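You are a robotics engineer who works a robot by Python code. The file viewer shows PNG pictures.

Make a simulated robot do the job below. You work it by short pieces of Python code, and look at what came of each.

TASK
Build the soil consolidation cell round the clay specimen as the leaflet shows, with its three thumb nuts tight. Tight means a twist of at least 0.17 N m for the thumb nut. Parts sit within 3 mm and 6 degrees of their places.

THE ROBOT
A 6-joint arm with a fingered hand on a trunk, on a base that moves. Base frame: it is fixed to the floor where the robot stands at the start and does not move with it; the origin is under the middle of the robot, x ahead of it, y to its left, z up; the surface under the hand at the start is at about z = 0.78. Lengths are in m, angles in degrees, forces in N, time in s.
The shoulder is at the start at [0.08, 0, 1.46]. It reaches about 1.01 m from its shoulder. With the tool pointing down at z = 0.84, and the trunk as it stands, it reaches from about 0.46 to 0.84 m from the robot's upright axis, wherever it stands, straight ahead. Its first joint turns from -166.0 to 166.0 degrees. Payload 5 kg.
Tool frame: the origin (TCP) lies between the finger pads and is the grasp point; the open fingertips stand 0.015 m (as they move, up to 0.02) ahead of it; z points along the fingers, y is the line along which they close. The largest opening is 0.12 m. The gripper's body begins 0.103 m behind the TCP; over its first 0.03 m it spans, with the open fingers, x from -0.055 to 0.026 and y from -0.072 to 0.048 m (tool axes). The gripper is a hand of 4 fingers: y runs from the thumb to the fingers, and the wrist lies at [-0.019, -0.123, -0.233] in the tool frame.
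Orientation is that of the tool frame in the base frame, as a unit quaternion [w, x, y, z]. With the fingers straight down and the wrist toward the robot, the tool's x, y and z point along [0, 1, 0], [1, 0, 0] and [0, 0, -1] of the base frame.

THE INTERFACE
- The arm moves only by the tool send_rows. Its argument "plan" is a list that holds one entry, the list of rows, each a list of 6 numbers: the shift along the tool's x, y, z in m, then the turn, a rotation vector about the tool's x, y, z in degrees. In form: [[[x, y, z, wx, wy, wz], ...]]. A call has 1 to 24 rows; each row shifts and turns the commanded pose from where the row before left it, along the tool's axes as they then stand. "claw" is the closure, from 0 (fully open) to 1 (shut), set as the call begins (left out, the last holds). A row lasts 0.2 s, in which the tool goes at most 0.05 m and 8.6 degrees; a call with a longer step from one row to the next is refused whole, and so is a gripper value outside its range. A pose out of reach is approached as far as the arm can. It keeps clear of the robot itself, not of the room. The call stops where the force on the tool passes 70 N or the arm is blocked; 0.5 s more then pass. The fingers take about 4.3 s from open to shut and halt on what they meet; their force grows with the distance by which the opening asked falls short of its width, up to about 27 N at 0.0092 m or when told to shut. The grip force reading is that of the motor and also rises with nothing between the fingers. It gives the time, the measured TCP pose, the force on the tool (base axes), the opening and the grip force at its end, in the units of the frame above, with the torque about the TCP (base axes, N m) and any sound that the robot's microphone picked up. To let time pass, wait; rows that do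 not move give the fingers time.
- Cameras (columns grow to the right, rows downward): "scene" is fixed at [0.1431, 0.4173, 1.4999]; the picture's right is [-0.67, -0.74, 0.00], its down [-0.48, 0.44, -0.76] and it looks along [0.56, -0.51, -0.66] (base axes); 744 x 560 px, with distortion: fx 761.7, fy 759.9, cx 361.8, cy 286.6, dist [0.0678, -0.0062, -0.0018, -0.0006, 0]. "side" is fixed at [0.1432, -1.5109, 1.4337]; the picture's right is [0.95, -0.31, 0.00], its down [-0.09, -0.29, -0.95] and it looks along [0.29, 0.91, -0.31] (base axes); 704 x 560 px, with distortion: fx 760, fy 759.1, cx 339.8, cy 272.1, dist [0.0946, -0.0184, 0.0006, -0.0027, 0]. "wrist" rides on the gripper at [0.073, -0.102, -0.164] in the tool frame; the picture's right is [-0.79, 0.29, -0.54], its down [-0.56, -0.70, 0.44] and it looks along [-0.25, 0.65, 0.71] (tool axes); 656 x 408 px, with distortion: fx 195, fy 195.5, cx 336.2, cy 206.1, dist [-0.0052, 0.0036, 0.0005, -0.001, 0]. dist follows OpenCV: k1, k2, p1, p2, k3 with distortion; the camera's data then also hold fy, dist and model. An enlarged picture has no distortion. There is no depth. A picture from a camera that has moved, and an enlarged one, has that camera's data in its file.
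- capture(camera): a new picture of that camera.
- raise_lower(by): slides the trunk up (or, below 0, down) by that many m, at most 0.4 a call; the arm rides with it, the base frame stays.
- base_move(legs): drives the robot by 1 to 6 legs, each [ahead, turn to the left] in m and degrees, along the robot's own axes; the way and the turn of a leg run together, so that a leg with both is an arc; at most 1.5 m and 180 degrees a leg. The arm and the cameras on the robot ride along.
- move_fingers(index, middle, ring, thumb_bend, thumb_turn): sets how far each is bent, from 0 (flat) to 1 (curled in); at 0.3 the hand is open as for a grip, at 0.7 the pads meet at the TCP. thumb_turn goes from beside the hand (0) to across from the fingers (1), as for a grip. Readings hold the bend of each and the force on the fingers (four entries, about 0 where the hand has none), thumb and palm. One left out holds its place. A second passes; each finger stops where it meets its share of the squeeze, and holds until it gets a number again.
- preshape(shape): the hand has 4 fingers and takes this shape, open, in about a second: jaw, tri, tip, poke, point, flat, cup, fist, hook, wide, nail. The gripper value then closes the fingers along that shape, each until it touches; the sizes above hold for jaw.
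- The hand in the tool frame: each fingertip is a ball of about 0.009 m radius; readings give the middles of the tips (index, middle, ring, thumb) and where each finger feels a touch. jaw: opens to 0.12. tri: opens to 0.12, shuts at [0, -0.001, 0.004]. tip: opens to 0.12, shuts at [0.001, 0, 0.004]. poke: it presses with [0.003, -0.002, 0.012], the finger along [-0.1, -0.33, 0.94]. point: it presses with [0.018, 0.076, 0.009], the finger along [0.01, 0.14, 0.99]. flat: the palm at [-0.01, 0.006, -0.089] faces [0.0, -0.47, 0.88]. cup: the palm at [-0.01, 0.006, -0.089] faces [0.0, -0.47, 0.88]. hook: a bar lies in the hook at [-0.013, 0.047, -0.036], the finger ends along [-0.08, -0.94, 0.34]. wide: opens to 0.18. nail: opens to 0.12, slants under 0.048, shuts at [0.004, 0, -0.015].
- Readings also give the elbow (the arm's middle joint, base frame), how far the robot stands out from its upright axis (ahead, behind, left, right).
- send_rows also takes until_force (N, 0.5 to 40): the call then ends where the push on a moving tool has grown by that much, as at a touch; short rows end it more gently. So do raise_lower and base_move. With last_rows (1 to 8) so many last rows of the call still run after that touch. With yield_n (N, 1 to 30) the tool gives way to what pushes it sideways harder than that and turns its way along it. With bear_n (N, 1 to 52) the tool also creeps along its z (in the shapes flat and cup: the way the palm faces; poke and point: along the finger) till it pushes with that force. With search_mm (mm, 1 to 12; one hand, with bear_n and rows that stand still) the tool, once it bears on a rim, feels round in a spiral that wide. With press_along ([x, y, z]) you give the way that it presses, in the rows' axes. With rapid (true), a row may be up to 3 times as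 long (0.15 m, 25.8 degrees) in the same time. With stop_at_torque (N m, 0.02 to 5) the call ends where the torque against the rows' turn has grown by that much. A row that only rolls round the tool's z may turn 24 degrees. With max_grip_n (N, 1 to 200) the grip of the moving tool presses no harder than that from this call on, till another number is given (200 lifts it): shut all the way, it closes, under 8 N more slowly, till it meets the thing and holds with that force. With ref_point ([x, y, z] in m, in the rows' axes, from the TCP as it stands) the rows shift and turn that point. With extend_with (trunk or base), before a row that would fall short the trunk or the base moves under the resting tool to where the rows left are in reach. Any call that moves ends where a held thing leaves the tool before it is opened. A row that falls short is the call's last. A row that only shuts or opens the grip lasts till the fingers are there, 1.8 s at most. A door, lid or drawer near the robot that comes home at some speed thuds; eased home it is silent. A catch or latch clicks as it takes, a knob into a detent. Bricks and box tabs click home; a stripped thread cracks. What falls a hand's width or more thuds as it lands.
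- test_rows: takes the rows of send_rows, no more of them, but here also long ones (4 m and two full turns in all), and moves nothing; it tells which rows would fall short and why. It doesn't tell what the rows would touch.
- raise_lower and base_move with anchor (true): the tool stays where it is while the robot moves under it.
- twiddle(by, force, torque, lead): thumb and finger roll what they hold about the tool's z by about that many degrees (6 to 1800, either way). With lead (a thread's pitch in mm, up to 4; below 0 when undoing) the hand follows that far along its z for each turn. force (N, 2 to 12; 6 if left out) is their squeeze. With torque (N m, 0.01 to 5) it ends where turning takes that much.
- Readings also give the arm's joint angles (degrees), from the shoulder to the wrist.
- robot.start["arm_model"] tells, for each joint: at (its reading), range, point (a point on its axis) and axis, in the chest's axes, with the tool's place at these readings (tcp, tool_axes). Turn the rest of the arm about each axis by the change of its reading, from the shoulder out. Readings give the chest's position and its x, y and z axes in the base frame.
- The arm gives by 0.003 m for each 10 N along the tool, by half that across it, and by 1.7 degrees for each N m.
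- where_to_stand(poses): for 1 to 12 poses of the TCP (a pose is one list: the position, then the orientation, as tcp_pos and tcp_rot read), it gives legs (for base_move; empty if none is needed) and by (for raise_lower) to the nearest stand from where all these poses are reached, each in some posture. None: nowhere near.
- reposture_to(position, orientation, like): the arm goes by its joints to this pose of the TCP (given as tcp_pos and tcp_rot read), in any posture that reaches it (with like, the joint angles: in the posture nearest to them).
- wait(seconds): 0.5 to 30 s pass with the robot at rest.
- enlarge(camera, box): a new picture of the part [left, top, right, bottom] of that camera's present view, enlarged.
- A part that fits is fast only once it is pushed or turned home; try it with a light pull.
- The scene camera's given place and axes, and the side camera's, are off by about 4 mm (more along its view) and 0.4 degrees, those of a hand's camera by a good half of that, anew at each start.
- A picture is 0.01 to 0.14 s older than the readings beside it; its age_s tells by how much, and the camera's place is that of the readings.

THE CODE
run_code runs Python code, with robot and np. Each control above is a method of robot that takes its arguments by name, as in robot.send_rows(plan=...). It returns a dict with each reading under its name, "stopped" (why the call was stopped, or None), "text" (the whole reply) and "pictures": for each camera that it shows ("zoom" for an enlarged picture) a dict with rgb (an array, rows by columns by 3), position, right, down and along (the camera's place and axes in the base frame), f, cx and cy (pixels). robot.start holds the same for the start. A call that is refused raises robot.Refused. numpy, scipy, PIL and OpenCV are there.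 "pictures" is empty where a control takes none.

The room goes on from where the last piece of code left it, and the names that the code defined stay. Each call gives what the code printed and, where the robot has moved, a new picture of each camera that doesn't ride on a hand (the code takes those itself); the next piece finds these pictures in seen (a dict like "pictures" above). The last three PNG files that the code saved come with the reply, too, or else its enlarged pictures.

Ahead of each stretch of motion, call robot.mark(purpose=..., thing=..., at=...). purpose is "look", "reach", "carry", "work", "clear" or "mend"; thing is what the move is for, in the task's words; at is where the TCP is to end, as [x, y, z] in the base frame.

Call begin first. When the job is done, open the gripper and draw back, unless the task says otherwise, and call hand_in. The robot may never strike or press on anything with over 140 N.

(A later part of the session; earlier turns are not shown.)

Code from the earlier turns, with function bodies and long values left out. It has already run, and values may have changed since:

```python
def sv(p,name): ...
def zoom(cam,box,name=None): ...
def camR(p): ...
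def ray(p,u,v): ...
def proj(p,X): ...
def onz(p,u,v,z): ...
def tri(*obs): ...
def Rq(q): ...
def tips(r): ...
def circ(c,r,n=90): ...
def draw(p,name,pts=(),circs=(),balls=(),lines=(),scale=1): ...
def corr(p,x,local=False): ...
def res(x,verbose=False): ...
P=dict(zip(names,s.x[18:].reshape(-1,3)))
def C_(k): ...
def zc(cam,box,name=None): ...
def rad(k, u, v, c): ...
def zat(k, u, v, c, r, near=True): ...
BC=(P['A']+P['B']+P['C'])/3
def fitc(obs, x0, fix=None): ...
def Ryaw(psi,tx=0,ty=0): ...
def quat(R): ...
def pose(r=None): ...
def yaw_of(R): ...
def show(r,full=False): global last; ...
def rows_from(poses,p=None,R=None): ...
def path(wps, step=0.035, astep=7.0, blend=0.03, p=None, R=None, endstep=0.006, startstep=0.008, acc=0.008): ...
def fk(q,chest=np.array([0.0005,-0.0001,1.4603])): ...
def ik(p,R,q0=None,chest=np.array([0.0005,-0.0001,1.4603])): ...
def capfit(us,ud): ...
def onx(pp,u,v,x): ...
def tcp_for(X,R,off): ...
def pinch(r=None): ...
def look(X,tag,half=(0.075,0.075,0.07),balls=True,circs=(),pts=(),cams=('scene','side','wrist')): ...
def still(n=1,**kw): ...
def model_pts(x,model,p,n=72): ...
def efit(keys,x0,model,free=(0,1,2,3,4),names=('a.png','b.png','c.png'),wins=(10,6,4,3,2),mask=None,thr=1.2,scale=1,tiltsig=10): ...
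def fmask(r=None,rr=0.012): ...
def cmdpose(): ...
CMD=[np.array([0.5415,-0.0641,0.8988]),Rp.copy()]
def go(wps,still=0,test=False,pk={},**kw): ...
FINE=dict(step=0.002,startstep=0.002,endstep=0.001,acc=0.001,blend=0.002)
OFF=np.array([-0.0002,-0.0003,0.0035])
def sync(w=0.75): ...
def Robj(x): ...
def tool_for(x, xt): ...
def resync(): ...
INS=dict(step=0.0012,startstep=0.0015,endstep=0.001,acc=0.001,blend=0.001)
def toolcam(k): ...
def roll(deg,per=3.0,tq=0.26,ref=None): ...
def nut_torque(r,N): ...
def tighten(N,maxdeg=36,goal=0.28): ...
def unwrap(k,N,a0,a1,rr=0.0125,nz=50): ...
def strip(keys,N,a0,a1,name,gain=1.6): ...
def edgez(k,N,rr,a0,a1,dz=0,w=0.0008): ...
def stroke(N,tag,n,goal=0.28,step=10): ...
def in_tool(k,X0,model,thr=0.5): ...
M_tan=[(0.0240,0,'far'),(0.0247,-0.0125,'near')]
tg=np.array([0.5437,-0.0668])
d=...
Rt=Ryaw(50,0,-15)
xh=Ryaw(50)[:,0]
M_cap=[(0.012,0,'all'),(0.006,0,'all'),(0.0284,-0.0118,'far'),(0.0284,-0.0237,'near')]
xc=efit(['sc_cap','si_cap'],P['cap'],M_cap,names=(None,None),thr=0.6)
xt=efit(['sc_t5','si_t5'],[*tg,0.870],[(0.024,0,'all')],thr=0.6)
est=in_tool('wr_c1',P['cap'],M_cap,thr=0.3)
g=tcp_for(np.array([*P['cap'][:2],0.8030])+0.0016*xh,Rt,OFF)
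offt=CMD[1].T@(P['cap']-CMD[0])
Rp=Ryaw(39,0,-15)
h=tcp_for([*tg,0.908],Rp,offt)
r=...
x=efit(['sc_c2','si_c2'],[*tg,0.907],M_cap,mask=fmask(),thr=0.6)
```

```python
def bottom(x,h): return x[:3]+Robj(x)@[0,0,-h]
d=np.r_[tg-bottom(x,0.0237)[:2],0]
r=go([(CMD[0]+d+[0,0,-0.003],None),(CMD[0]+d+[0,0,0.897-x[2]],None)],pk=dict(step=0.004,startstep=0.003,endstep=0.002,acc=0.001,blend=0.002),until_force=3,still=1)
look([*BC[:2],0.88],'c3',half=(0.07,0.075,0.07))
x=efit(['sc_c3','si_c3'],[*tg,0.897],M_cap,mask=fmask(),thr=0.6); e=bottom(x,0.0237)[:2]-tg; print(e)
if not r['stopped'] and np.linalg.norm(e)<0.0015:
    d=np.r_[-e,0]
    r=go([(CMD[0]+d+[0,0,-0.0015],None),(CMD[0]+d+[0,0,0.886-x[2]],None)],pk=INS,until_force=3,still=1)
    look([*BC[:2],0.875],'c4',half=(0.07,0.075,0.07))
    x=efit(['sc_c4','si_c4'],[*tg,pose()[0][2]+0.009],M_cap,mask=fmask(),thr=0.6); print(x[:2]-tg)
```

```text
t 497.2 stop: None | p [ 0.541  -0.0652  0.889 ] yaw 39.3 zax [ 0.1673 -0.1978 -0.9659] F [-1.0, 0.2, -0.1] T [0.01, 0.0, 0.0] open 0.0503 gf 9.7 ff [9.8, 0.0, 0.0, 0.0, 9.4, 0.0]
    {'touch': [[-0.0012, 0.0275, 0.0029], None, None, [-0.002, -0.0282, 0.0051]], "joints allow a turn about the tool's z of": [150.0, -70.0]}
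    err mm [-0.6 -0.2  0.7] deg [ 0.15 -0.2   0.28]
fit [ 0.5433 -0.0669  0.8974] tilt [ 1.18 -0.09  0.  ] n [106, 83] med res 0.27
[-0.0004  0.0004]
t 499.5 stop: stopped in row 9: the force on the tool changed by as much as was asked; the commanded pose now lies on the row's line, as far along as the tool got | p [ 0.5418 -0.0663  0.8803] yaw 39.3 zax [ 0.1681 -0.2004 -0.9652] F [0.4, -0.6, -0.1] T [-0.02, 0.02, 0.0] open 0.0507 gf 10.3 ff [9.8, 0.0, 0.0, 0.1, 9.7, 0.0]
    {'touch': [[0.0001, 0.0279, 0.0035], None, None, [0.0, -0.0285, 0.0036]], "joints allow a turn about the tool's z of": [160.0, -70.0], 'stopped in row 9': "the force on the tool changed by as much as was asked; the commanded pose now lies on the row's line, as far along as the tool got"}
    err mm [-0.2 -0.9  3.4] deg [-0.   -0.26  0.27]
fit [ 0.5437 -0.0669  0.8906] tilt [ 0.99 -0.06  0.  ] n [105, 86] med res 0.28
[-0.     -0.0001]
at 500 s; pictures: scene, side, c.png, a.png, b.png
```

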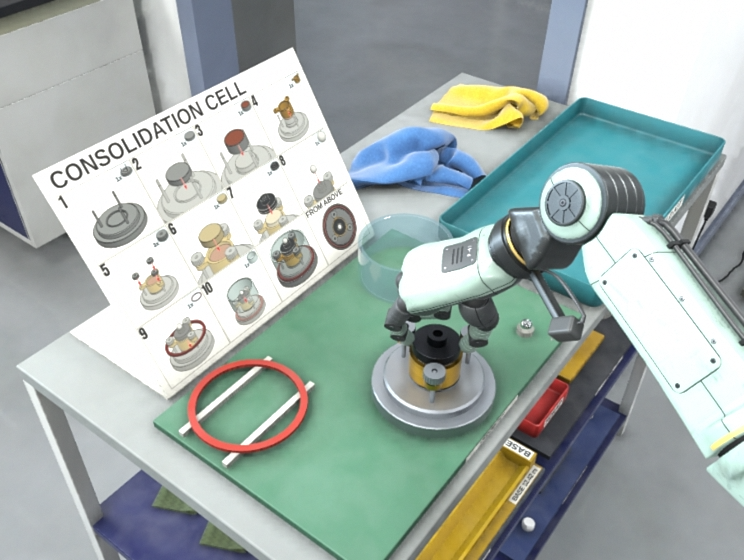

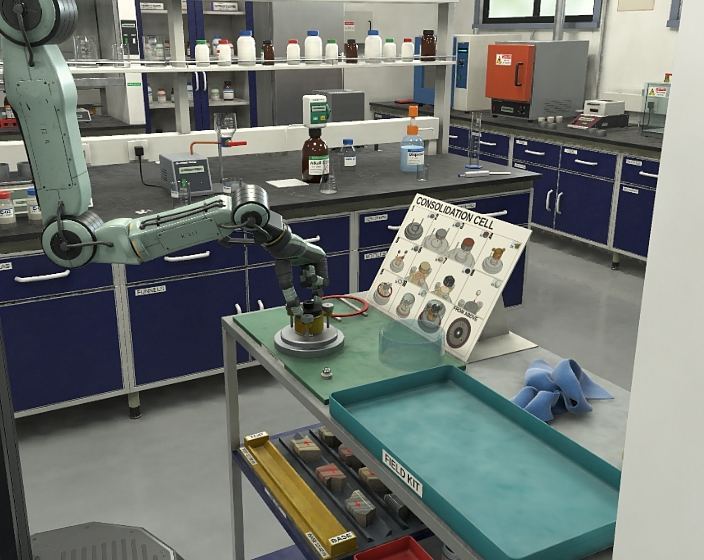

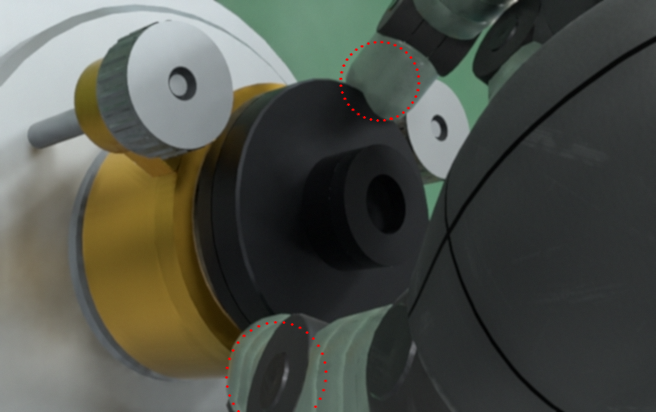

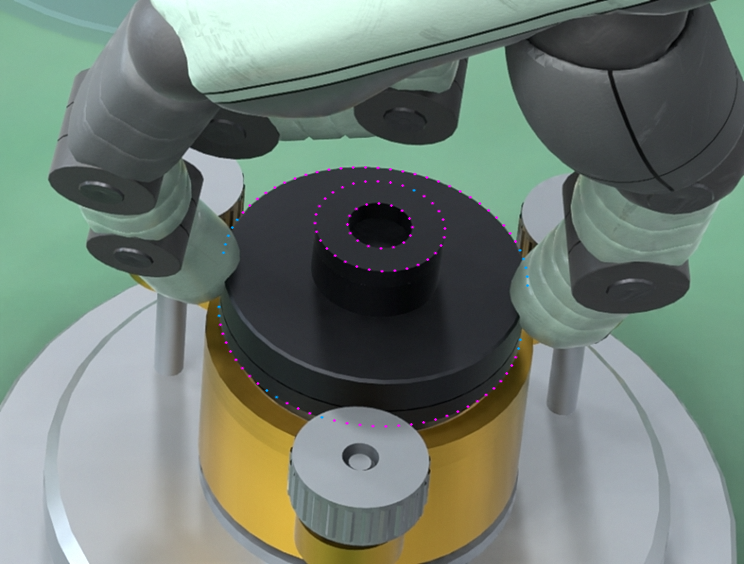

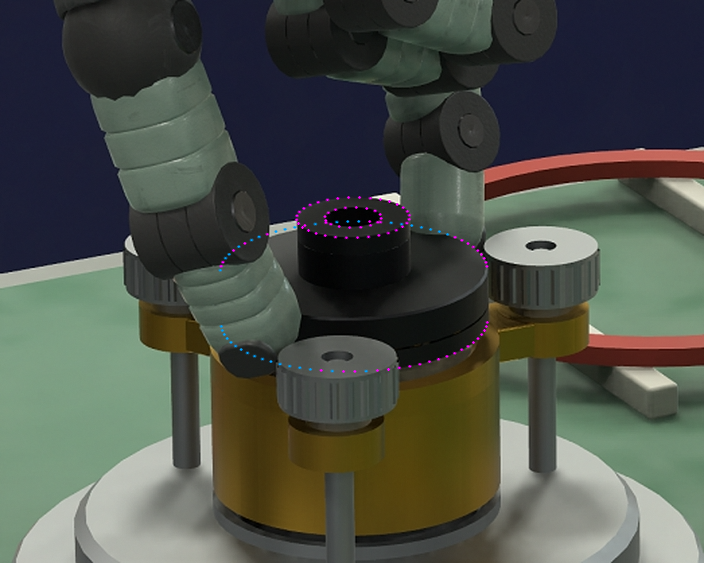

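```python
CMD[0]=np.array([0.5419,-0.0657,0.8810])
robot.mark(purpose='clear',thing='loading cap',at=[0.541,-0.072,0.925])
r=still(1,claw=0.44)
assert r['opening']>0.06
r=go([(CMD[0]+[0,0,0.032],None),(CMD[0]+[-0.001,-0.008,0.045],None)],pk=dict(step=0.015,startstep=0.004,acc=0.005,endstep=0.02,blend=0.01))
robot.mark(purpose='reach',thing='steel ball',at=[0.532,-0.231,0.812])
Rb=Ryaw(15,-3,0); OFFB=np.array([0.0003,-0.0003,0.004])
g=tcp_for([*P['ball'][:2],0.828],Rb,OFFB)
r=go([([*g[:2],0.925],Rb),(g,Rb)],pk=dict(step=0.025,startstep=0.012,endstep=0.004,acc=0.005,blend=0.06),claw=0.77,still=1)
print(r['fingertips'])
look([*BC[:2],0.87],'c5',half=(0.07,0.075,0.07),cams=('scene','side'))
xc=efit(['sc_c5'],[*tg,0.8903],M_cap,thr=0.6,free=(0,1,3,4),names=(None,)); print(xc[:2]-tg)
look([*P['ball'][:2],0.815],'b1',half=(0.05,0.05,0.045),circs=[([*P['ball'][:2],0.8007],0.011)],pts=[P['ball']])
print(pose()[0]-CMD[0],cmdpose()[0]-CMD[0])
```

```text
t 501.0 stop: None | p [ 0.5418 -0.0663  0.88  ] yaw 39.3 zax [ 0.1673 -0.1978 -0.9659] F [-0.6, -0.8, -0.9] T [0.0, -0.01, 0.02] open 0.0667 gf 0.1 ff [0.0, 0.0, 0.0, 0.0, 0.0, 0.0]
    {'mean force': [-0.03, 0.33, 0.31], "joints allow a turn about the tool's z of": [160.0, -70.0]}
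t 502.4 stop: None | p [ 0.5397 -0.0736  0.9253] yaw 39.3 zax [ 0.169  -0.1986 -0.9654] F [-0.7, -0.5, -0.3] T [0.02, -0.02, -0.03] open 0.0669 gf 0.0 ff [0.1, 0.0, 0.0, 0.0, 0.1, 0.0]
    {"joints allow a turn about the tool's z of": [150.0, -50.0]}
    err mm [-1.2  0.1 -0.7] deg [ 0.1  -0.3   0.29]
t 505.4 stop: None | p [ 0.5321 -0.2291  0.8311] yaw 15.1 zax [ 0.0525  0.0127 -0.9985] F [0.0, 0.5, 0.3] T [-0.03, 0.02, 0.0] open 0.0294 gf 0.0 ff [0.1, 0.1, 0.1, 0.0, 0.1, 0.1]
    {"joints allow a turn about the tool's z of": [210.0, -130.0]}
    err mm [-0.1  2.5 -0.9] deg [-0.06 -0.11  0.11]
[[0.0005, 0.0231, 0.0047], [-0.0111, -0.0028, -0.0554], [-0.0331, -0.0086, -0.0649], [-0.0006, -0.0249, 0.0022]]
fit [ 0.5442 -0.067   0.8903] tilt [0.67 0.47 0.  ] n [110] med res 0.28
[ 0.0005 -0.0002]
[-0.0001  0.0025 -0.0009] [-0.0002 -0.0003 -0.0005]
at 505 s; pictures: scene, side, a.png, b.png, c.png
```

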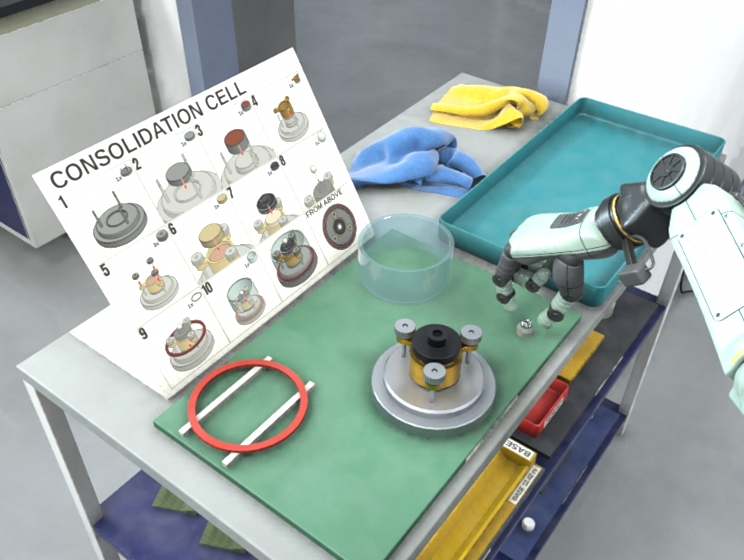

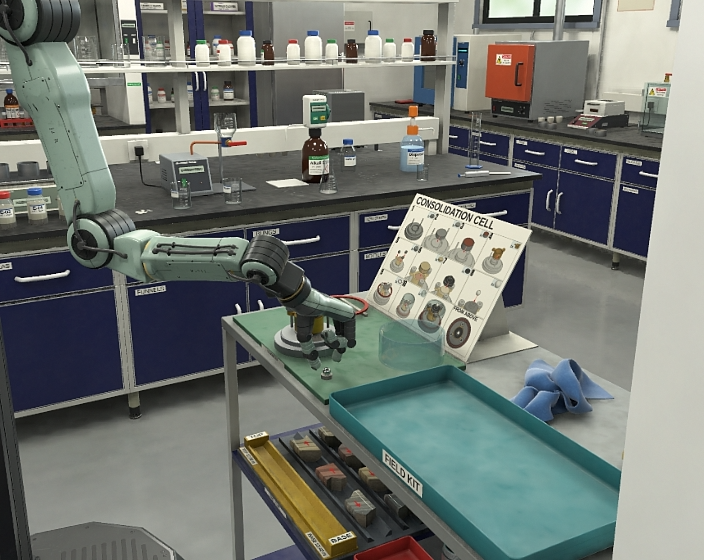

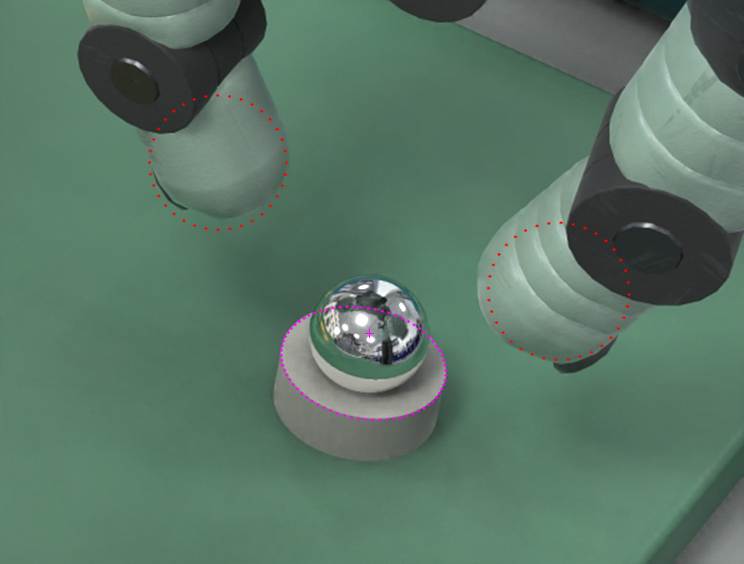

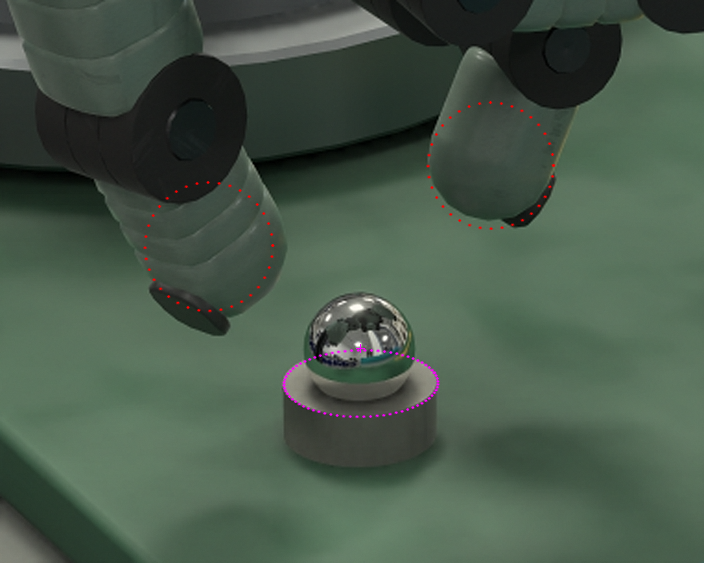

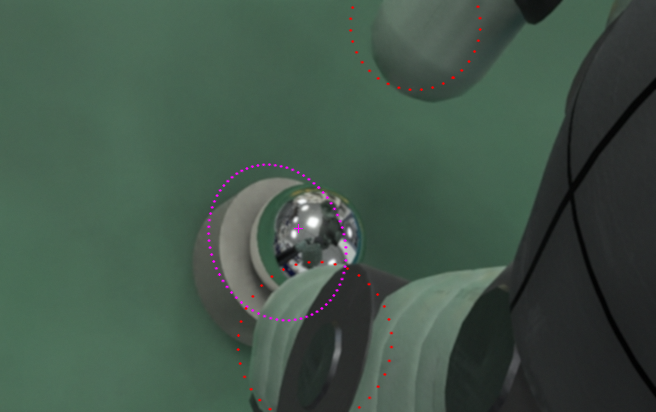

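```python
I_,e1=tri((C_('sc_b1'),221,152),(C_('si_b1'),490,160)); T_,e2=tri((C_('sc_b1'),553,286),(C_('si_b1'),214,248))
H15=Ryaw(15); print(H15.T@(I_-P['ball']),e1,H15.T@(T_-P['ball']),e2)
print('tool',CMD[1].T@(I_-CMD[0]),CMD[1].T@(T_-CMD[0]))
o=onz(toolcam('wr_b1'),311,241,0.0255); print(o,P['ball']-CMD[1]@o-CMD[0])
```

```text
[ 0.0021  0.0237 -0.0227] [np.float64(0.00022399412523414265), np.float64(0.00022399412523429574)] [ 0.001  -0.0233 -0.0212] [np.float64(0.00019275490834590344), np.float64(0.0001927549083457343)]
tool [0.0024 0.0235 0.0044] [ 0.0013 -0.0236  0.0034]
[-0.002  -0.0017  0.0255] [-0.0003  0.0023 -0.0003]
at 505 s; pictures: none, as the robot has not moved
```

```python
d=H15@np.array([-0.0016,-0.0003,0]); CMD[0]=CMD[0]-d
r=go([(CMD[0]+d+[0,0,-0.006],None),(CMD[0]+d+[0,0,-0.0205],None)],pk=dict(step=0.006,startstep=0.004,endstep=0.001,acc=0.0012,blend=0.004),still=1)
look([*P['ball'][:2],0.812],'b2',half=(0.05,0.05,0.045),balls=False)
print(r['fingertips'])
```

```text
t 507.0 stop: None | p [ 0.5318 -0.2334  0.8121] yaw 15.1 zax [ 0.0525  0.0127 -0.9985] F [-0.2, -0.5, 0.4] T [0.04, -0.01, -0.01] open 0.0294 gf 0.1 ff [0.0, 0.1, 0.0, 0.0, 0.1, 0.1]
    {"joints allow a turn about the tool's z of": [210.0, -120.0]}
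    err mm [-0.4 -1.8  0.6] deg [-0.06 -0.11  0.11]
[[0.0005, 0.0231, 0.0047], [-0.0111, -0.0028, -0.0554], [-0.0331, -0.0086, -0.0649], [-0.0006, -0.0249, 0.0022]]
at 507 s; pictures: scene, side, a.png, b.png, c.png
```

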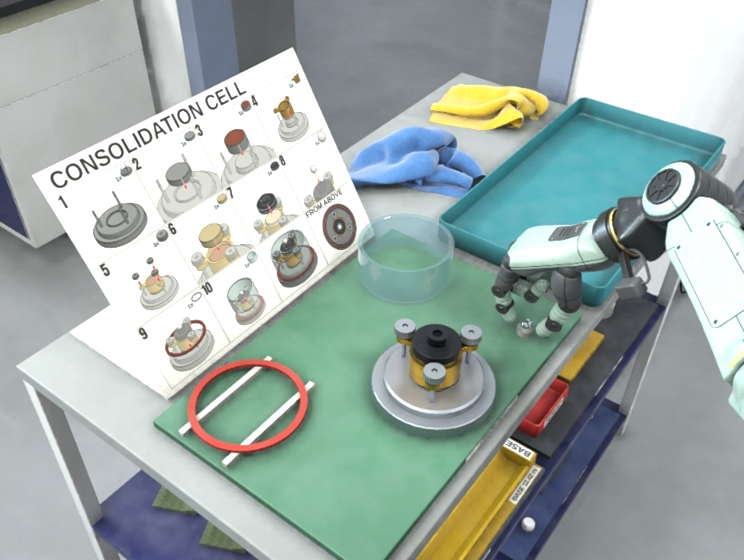

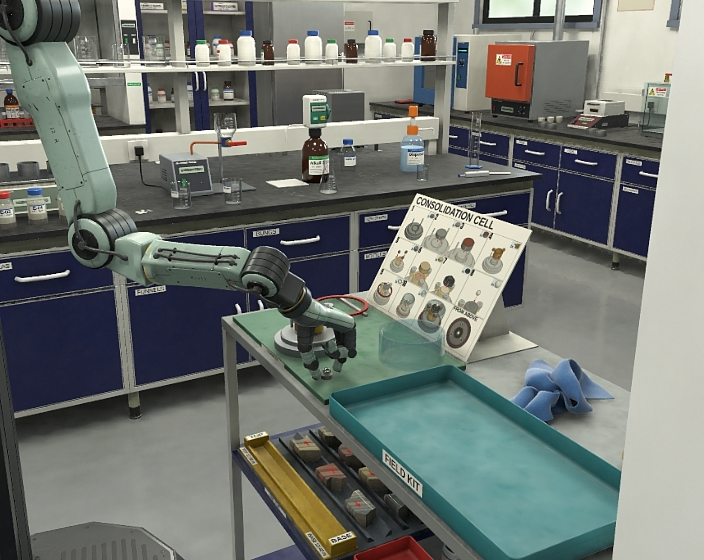

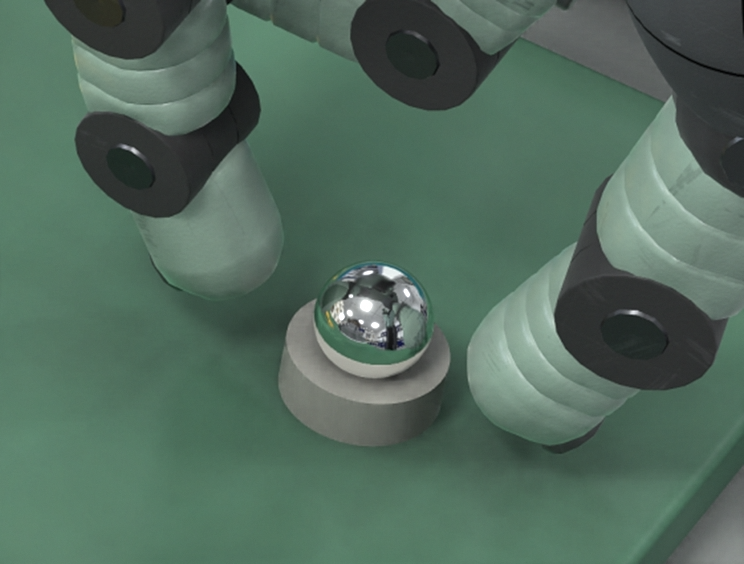

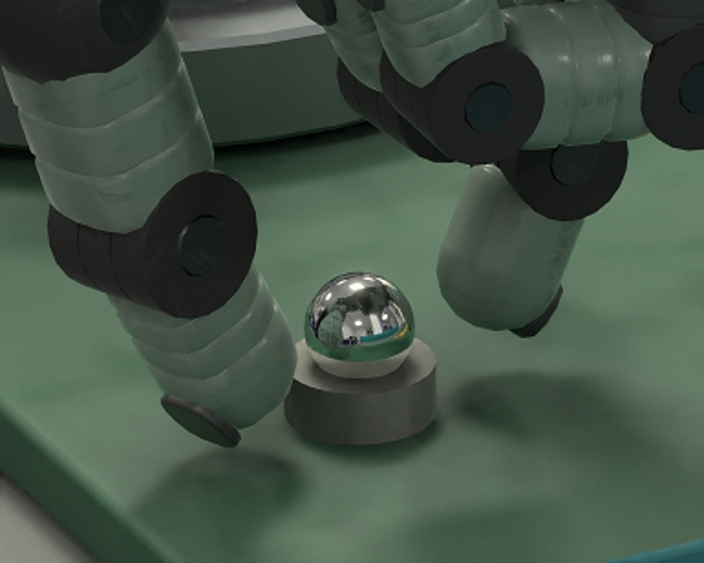

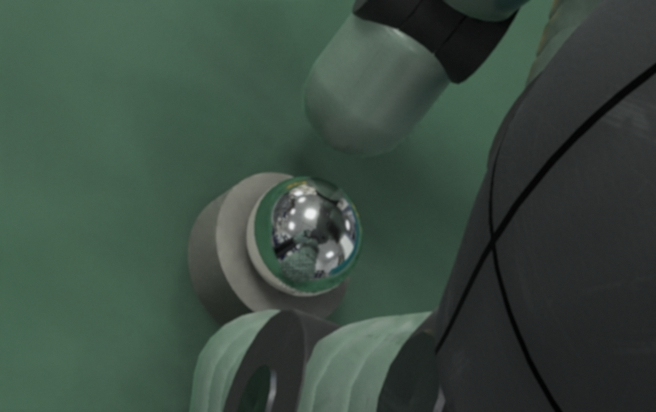

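```python
I_,e1=tri((C_('sc_b2'),217,234),(C_('si_b2'),498,270)); T_,e2=tri((C_('sc_b2'),543,368),(C_('si_b2'),224,360))
a_,b_=H15.T@(I_-P['ball']),H15.T@(T_-P['ball']); print(a_,b_,onz(toolcam('wr_b2'),304.5,236,0.0055))
assert abs(a_[0]+b_[0])/2<0.0009
r=still(3,claw=1.0,max_grip_n=3.5); print(r['fingertips'])
look([*P['ball'][:2],0.812],'b3',half=(0.05,0.05,0.045),balls=False)
```

```text
[-0.0004  0.0235 -0.0033] [-0.0015 -0.0236 -0.0017] [ 0.0009 -0.001   0.0055]
Traceback (most recent call last):
  File "code83", line 4, in <module>
    assert abs(a_[0]+b_[0])/2<0.0009
           ^^^^^^^^^^^^^^^^^^^^^^^^^
AssertionError
at 507 s; pictures: none, as the robot has not moved
```

```python
d=H15@np.array([0.0009,0,0.0006])
r=go([(CMD[0]+d,None)],pk=FINE)
r=still(3,claw=1.0,max_grip_n=3.5); print(r['fingertips'])
look([*P['ball'][:2],0.812],'b3',half=(0.05,0.05,0.045),balls=False)
```

```text
t 507.9 stop: None | p [ 0.5316 -0.2322  0.8107] yaw 15.1 zax [ 0.0541  0.0115 -0.9985] F [0.1, 0.3, 0.1] T [0.03, -0.01, -0.01] open 0.0294 gf 0.0 ff [0.0, 0.1, 0.0, 0.0, 0.0, 0.0]
    {"joints allow a turn about the tool's z of": [210.0, -120.0]}
    err mm [-0.4 -1.5 -0.2] deg [-0.13 -0.2   0.11]
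t 509.6 stop: None | p [ 0.5312 -0.2323  0.811 ] yaw 15.1 zax [ 0.0525  0.0127 -0.9985] F [-0.5, -0.3, 0.5] T [0.01, 0.03, -0.03] open 0.013 gf 3.7 ff [2.8, 0.0, 0.0, 0.0, 3.2, 0.0]
    {'mean force': [-0.45, -0.21, 0.43], 'touch': [[0.002, 0.0073, 0.0055], None, None, [0.0003, -0.0103, 0.0077]], "joints allow a turn about the tool's z of": [210.0, -120.0]}
[[0.0022, 0.0144, 0.0046], [-0.0113, -0.004, -0.0628], [-0.0328, -0.007, -0.0714], [0.0003, -0.0172, 0.0031]]
at 510 s; pictures: scene, side, a.png, b.png, c.png
```

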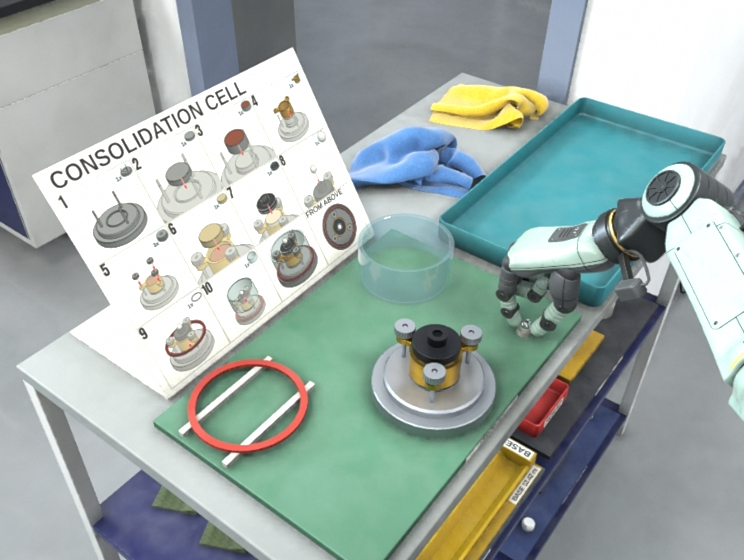

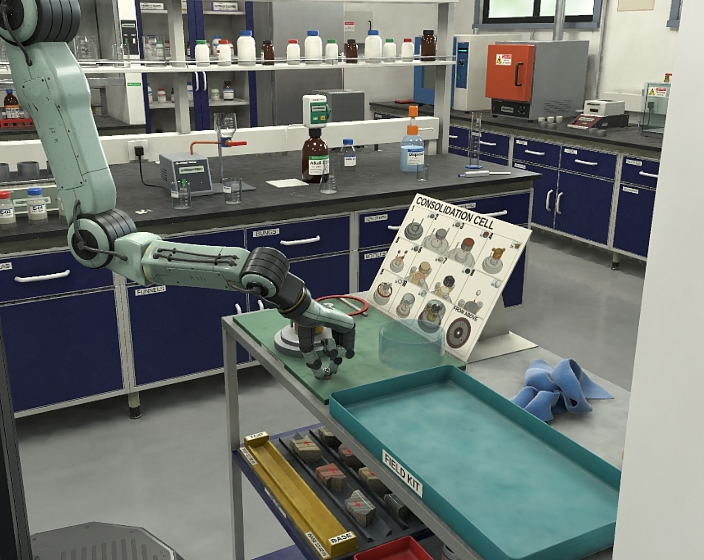

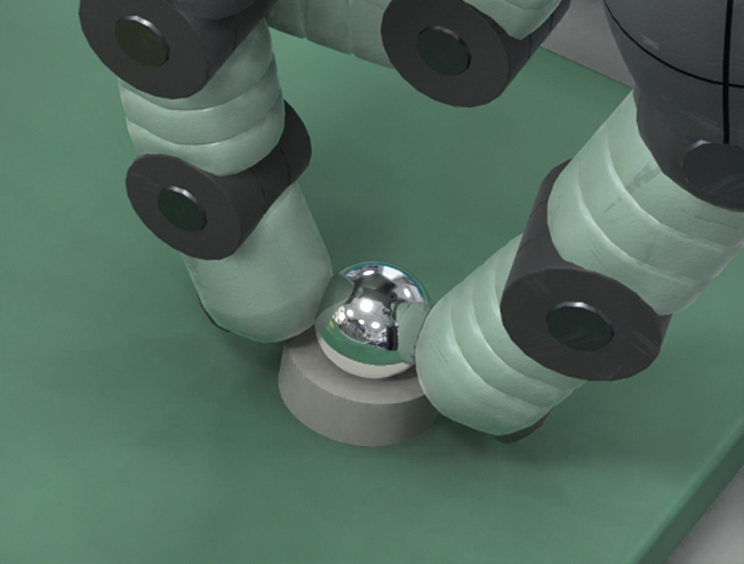

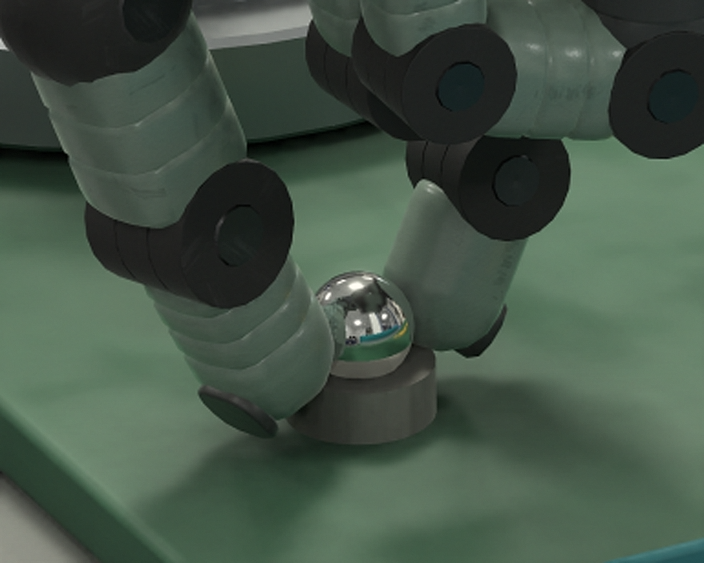

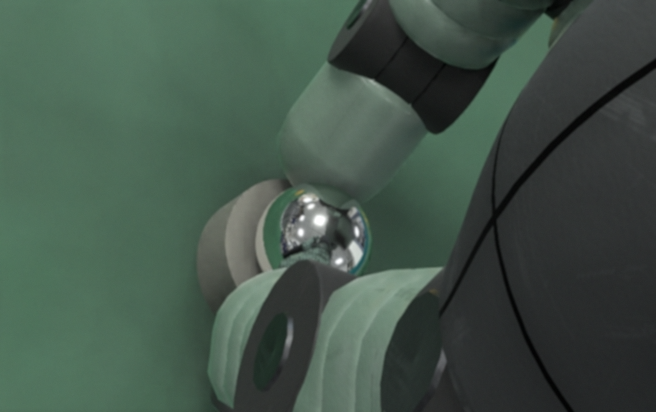

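```python
robot.mark(purpose='carry',thing='steel ball',at=[0.544,-0.067,0.901])
r=go([(CMD[0]+[0,0,0.005],None)],pk=INS,still=2); print(r['fingertips'])
look([*P['ball'][:2],0.812],'b4',half=(0.05,0.05,0.045),balls=False)
```

```text
t 511.1 stop: None | p [ 0.533  -0.2315  0.816 ] yaw 15.1 zax [ 0.0541  0.0115 -0.9985] F [0.2, 0.0, -0.6] T [0.01, -0.06, 0.01] open 0.0129 gf 3.4 ff [2.6, 0.0, 0.0, 0.0, 2.8, 0.1]
    {'mean force': [-0.34, -0.09, -0.29], 'touch': [[0.0008, 0.0078, 0.0048], None, None, [-0.0002, -0.0096, 0.0049]], "joints allow a turn about the tool's z of": [210.0, -120.0]}
    err mm [ 1.  -0.8  0.1] deg [-0.13 -0.2   0.11]
[[0.0022, 0.0144, 0.0046], [-0.0113, -0.004, -0.0628], [-0.0332, -0.0074, -0.0733], [0.0003, -0.0172, 0.0031]]
at 511 s; pictures: scene, side, a.png, b.png, c.png
```

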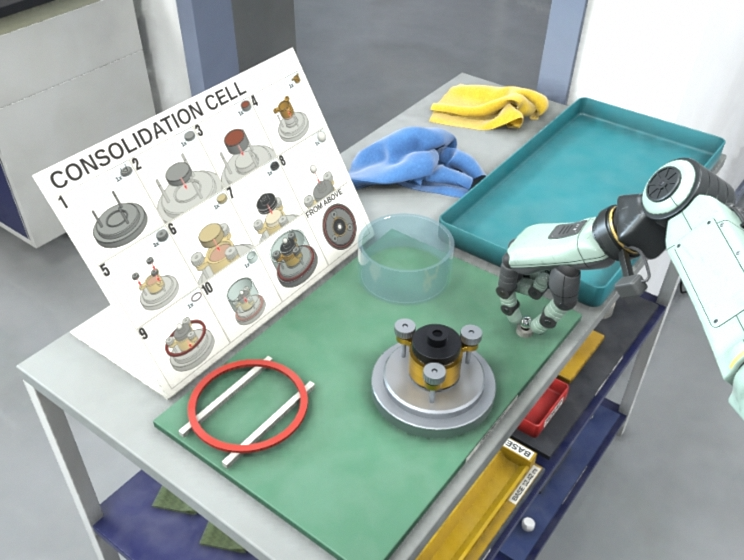

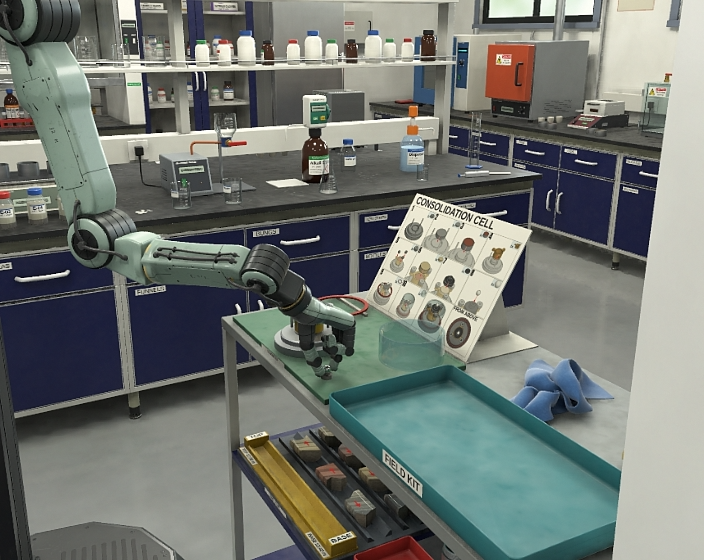

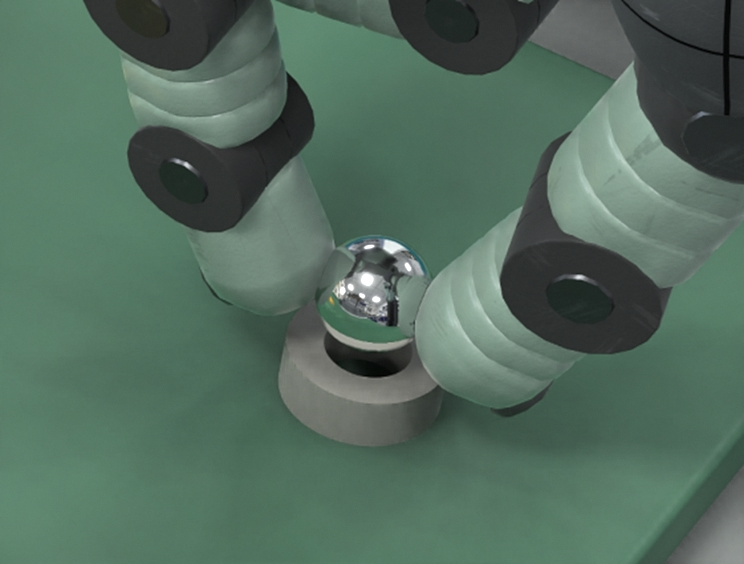

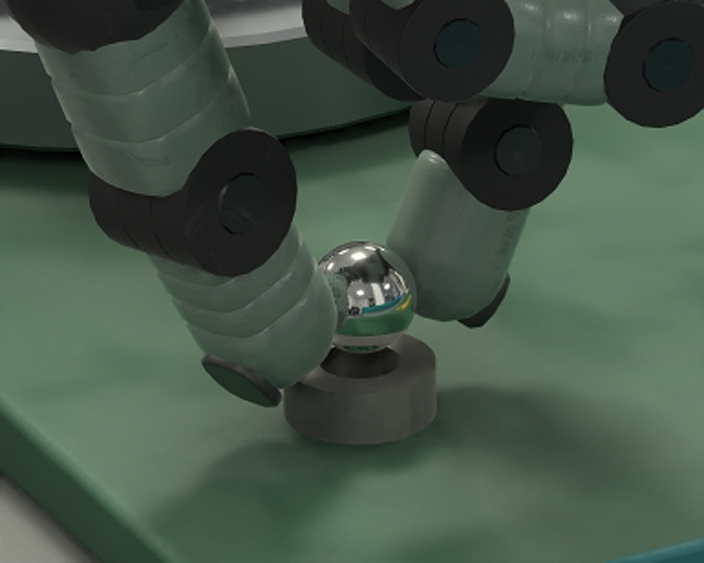

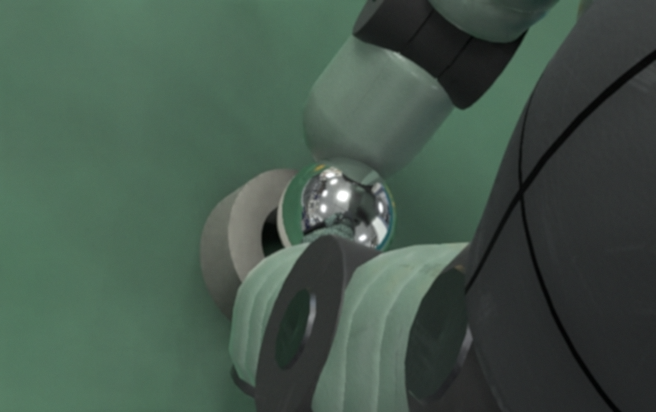

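```python
b,_=tri((C_('sc_b4'),376,293.5),(C_('si_b4'),362,297)); print(b)
h=CMD[0]+np.array([0.5440,-0.0669,0.9030])-b
r=go([([*CMD[0][:2],0.925],None),([*h[:2],0.925],None),(h,None)],pk=dict(step=0.022,blend=0.05,startstep=0.003,acc=0.004,endstep=0.003),still=1); print(r['fingertips'])
look([0.544,-0.067,0.895],'b5',half=(0.05,0.05,0.045),balls=False)
xc=efit(['sc_b5','si_b5'],[0.544,-0.067,0.8903],M_cap,thr=0.6,mask=fmask(),names=(None,None),wins=(5,3,2))
```

```text
[ 0.5324 -0.2312  0.8108]
t 514.8 stop: None | p [ 0.5422 -0.0685  0.9093] yaw 15.1 zax [ 0.0525  0.0127 -0.9985] F [0.2, 0.2, 0.3] T [0.0, -0.01, -0.03] open 0.0129 gf 3.5 ff [2.5, 0.1, 0.1, 0.0, 2.7, 0.1]
    {'touch': [[0.0014, 0.0066, 0.0055], None, None, [-0.0004, -0.0091, 0.0048]], "joints allow a turn about the tool's z of": [120.0, -80.0]}
    err mm [-1.4 -2.   1.2] deg [-0.06 -0.11  0.11]
[[0.0022, 0.0144, 0.0046], [-0.0113, -0.004, -0.0628], [-0.0332, -0.0074, -0.0733], [0.0003, -0.0172, 0.0031]]
fit [ 0.5442 -0.067   0.8904] tilt [-0.06  0.26  0.  ] n [61, 105] med res 0.55
at 515 s; pictures: scene, side, a.png, b.png, c.png
```

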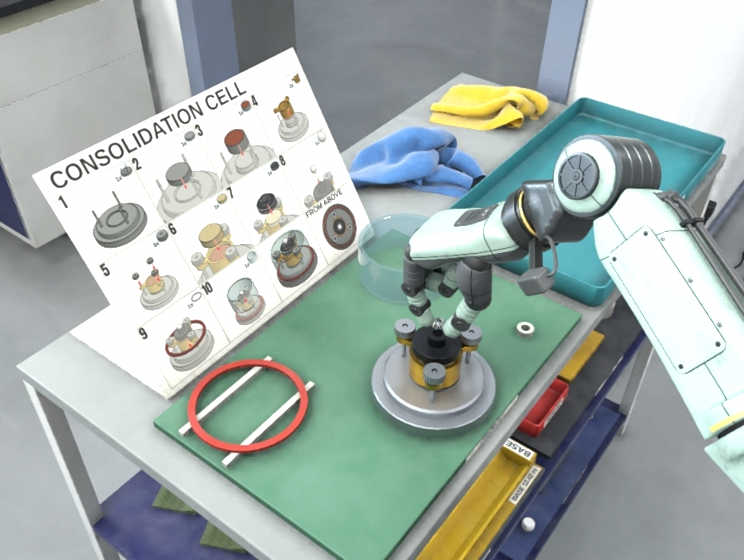

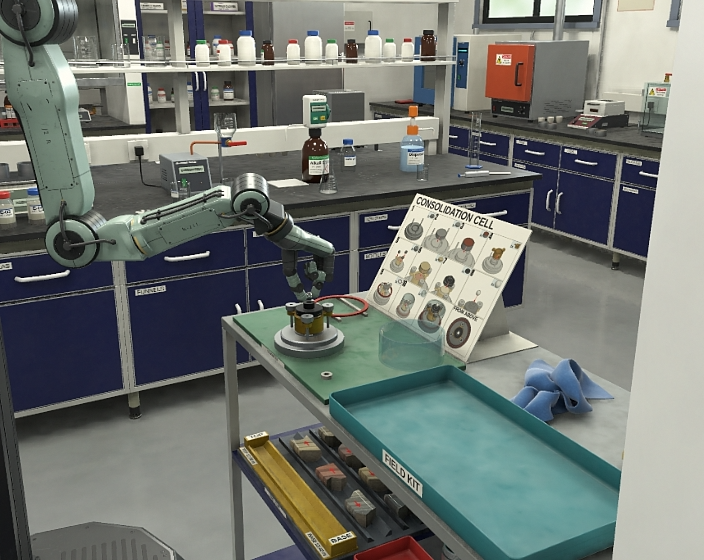

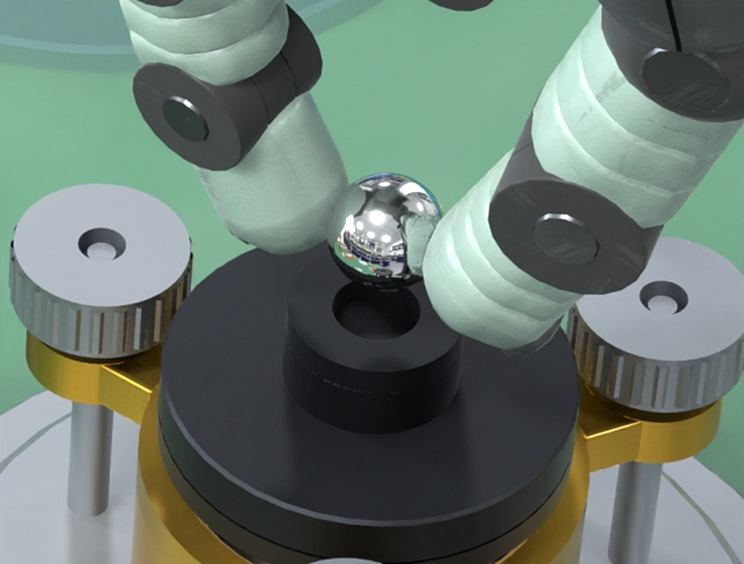

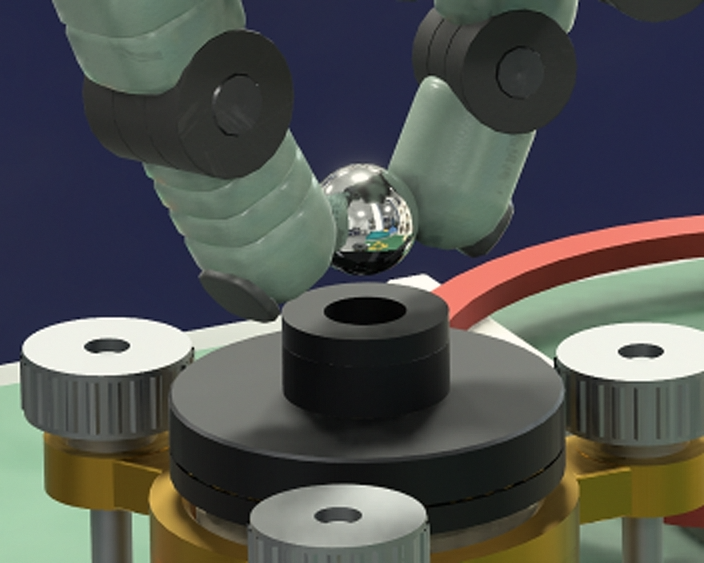

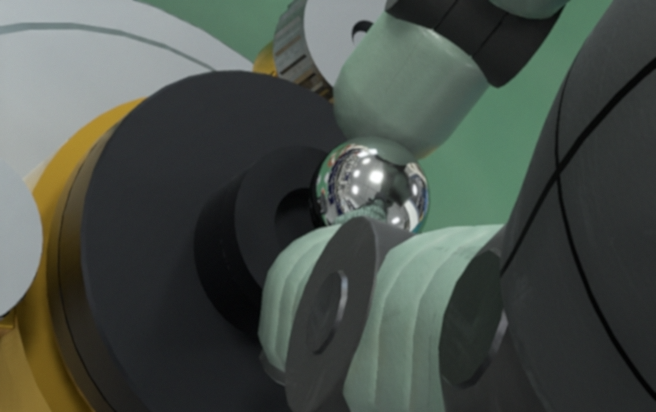

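```python
b,e=tri((C_('sc_b5'),386,231.5),(C_('si_b5'),362,220)); c,e2=tri((C_('sc_b5'),376,310),(C_('si_b5'),365,310.5)); print(b,c,e,e2)
d=np.r_[(c-b)[:2],0]
r=go([(CMD[0]+d+[0,0,-0.002],None),(CMD[0]+d+[0,0,c[2]+0.0053-b[2]],None)],pk=INS,until_force=1.5,still=1)
look([0.544,-0.067,0.895],'b6',half=(0.05,0.05,0.045),balls=False)
```

```text
[ 0.544  -0.0675  0.9045] [ 0.5442 -0.0669  0.8904] [np.float64(3.764252274551968e-05), np.float64(3.764252274545773e-05)] [np.float64(0.00019610945528141918), np.float64(0.00019610945528140806)]
t 516.9 stop: stopped in row 8: the force on the tool changed by as much as was asked; the commanded pose now lies on the row's line, as far along as the tool got | p [ 0.5424 -0.0678  0.9018] yaw 15.1 zax [ 0.0541  0.0115 -0.9985] F [-0.2, -0.9, -0.4] T [-0.03, 0.01, 0.02] open 0.0134 gf 3.0 ff [2.9, 0.0, 0.0, 0.0, 3.6, 0.0]
    {'touch': [[0.0015, 0.0077, 0.0045], None, None, [-0.0005, -0.0098, 0.0063]], "joints allow a turn about the tool's z of": [120.0, -80.0], 'stopped in row 8': "the force on the tool changed by as much as was asked; the commanded pose now lies on the row's line, as far along as the tool got"}
    err mm [-1.4 -1.9  2.5] deg [-0.13 -0.2   0.11]
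at 517 s; pictures: scene, side, a.png, b.png, c.png
```

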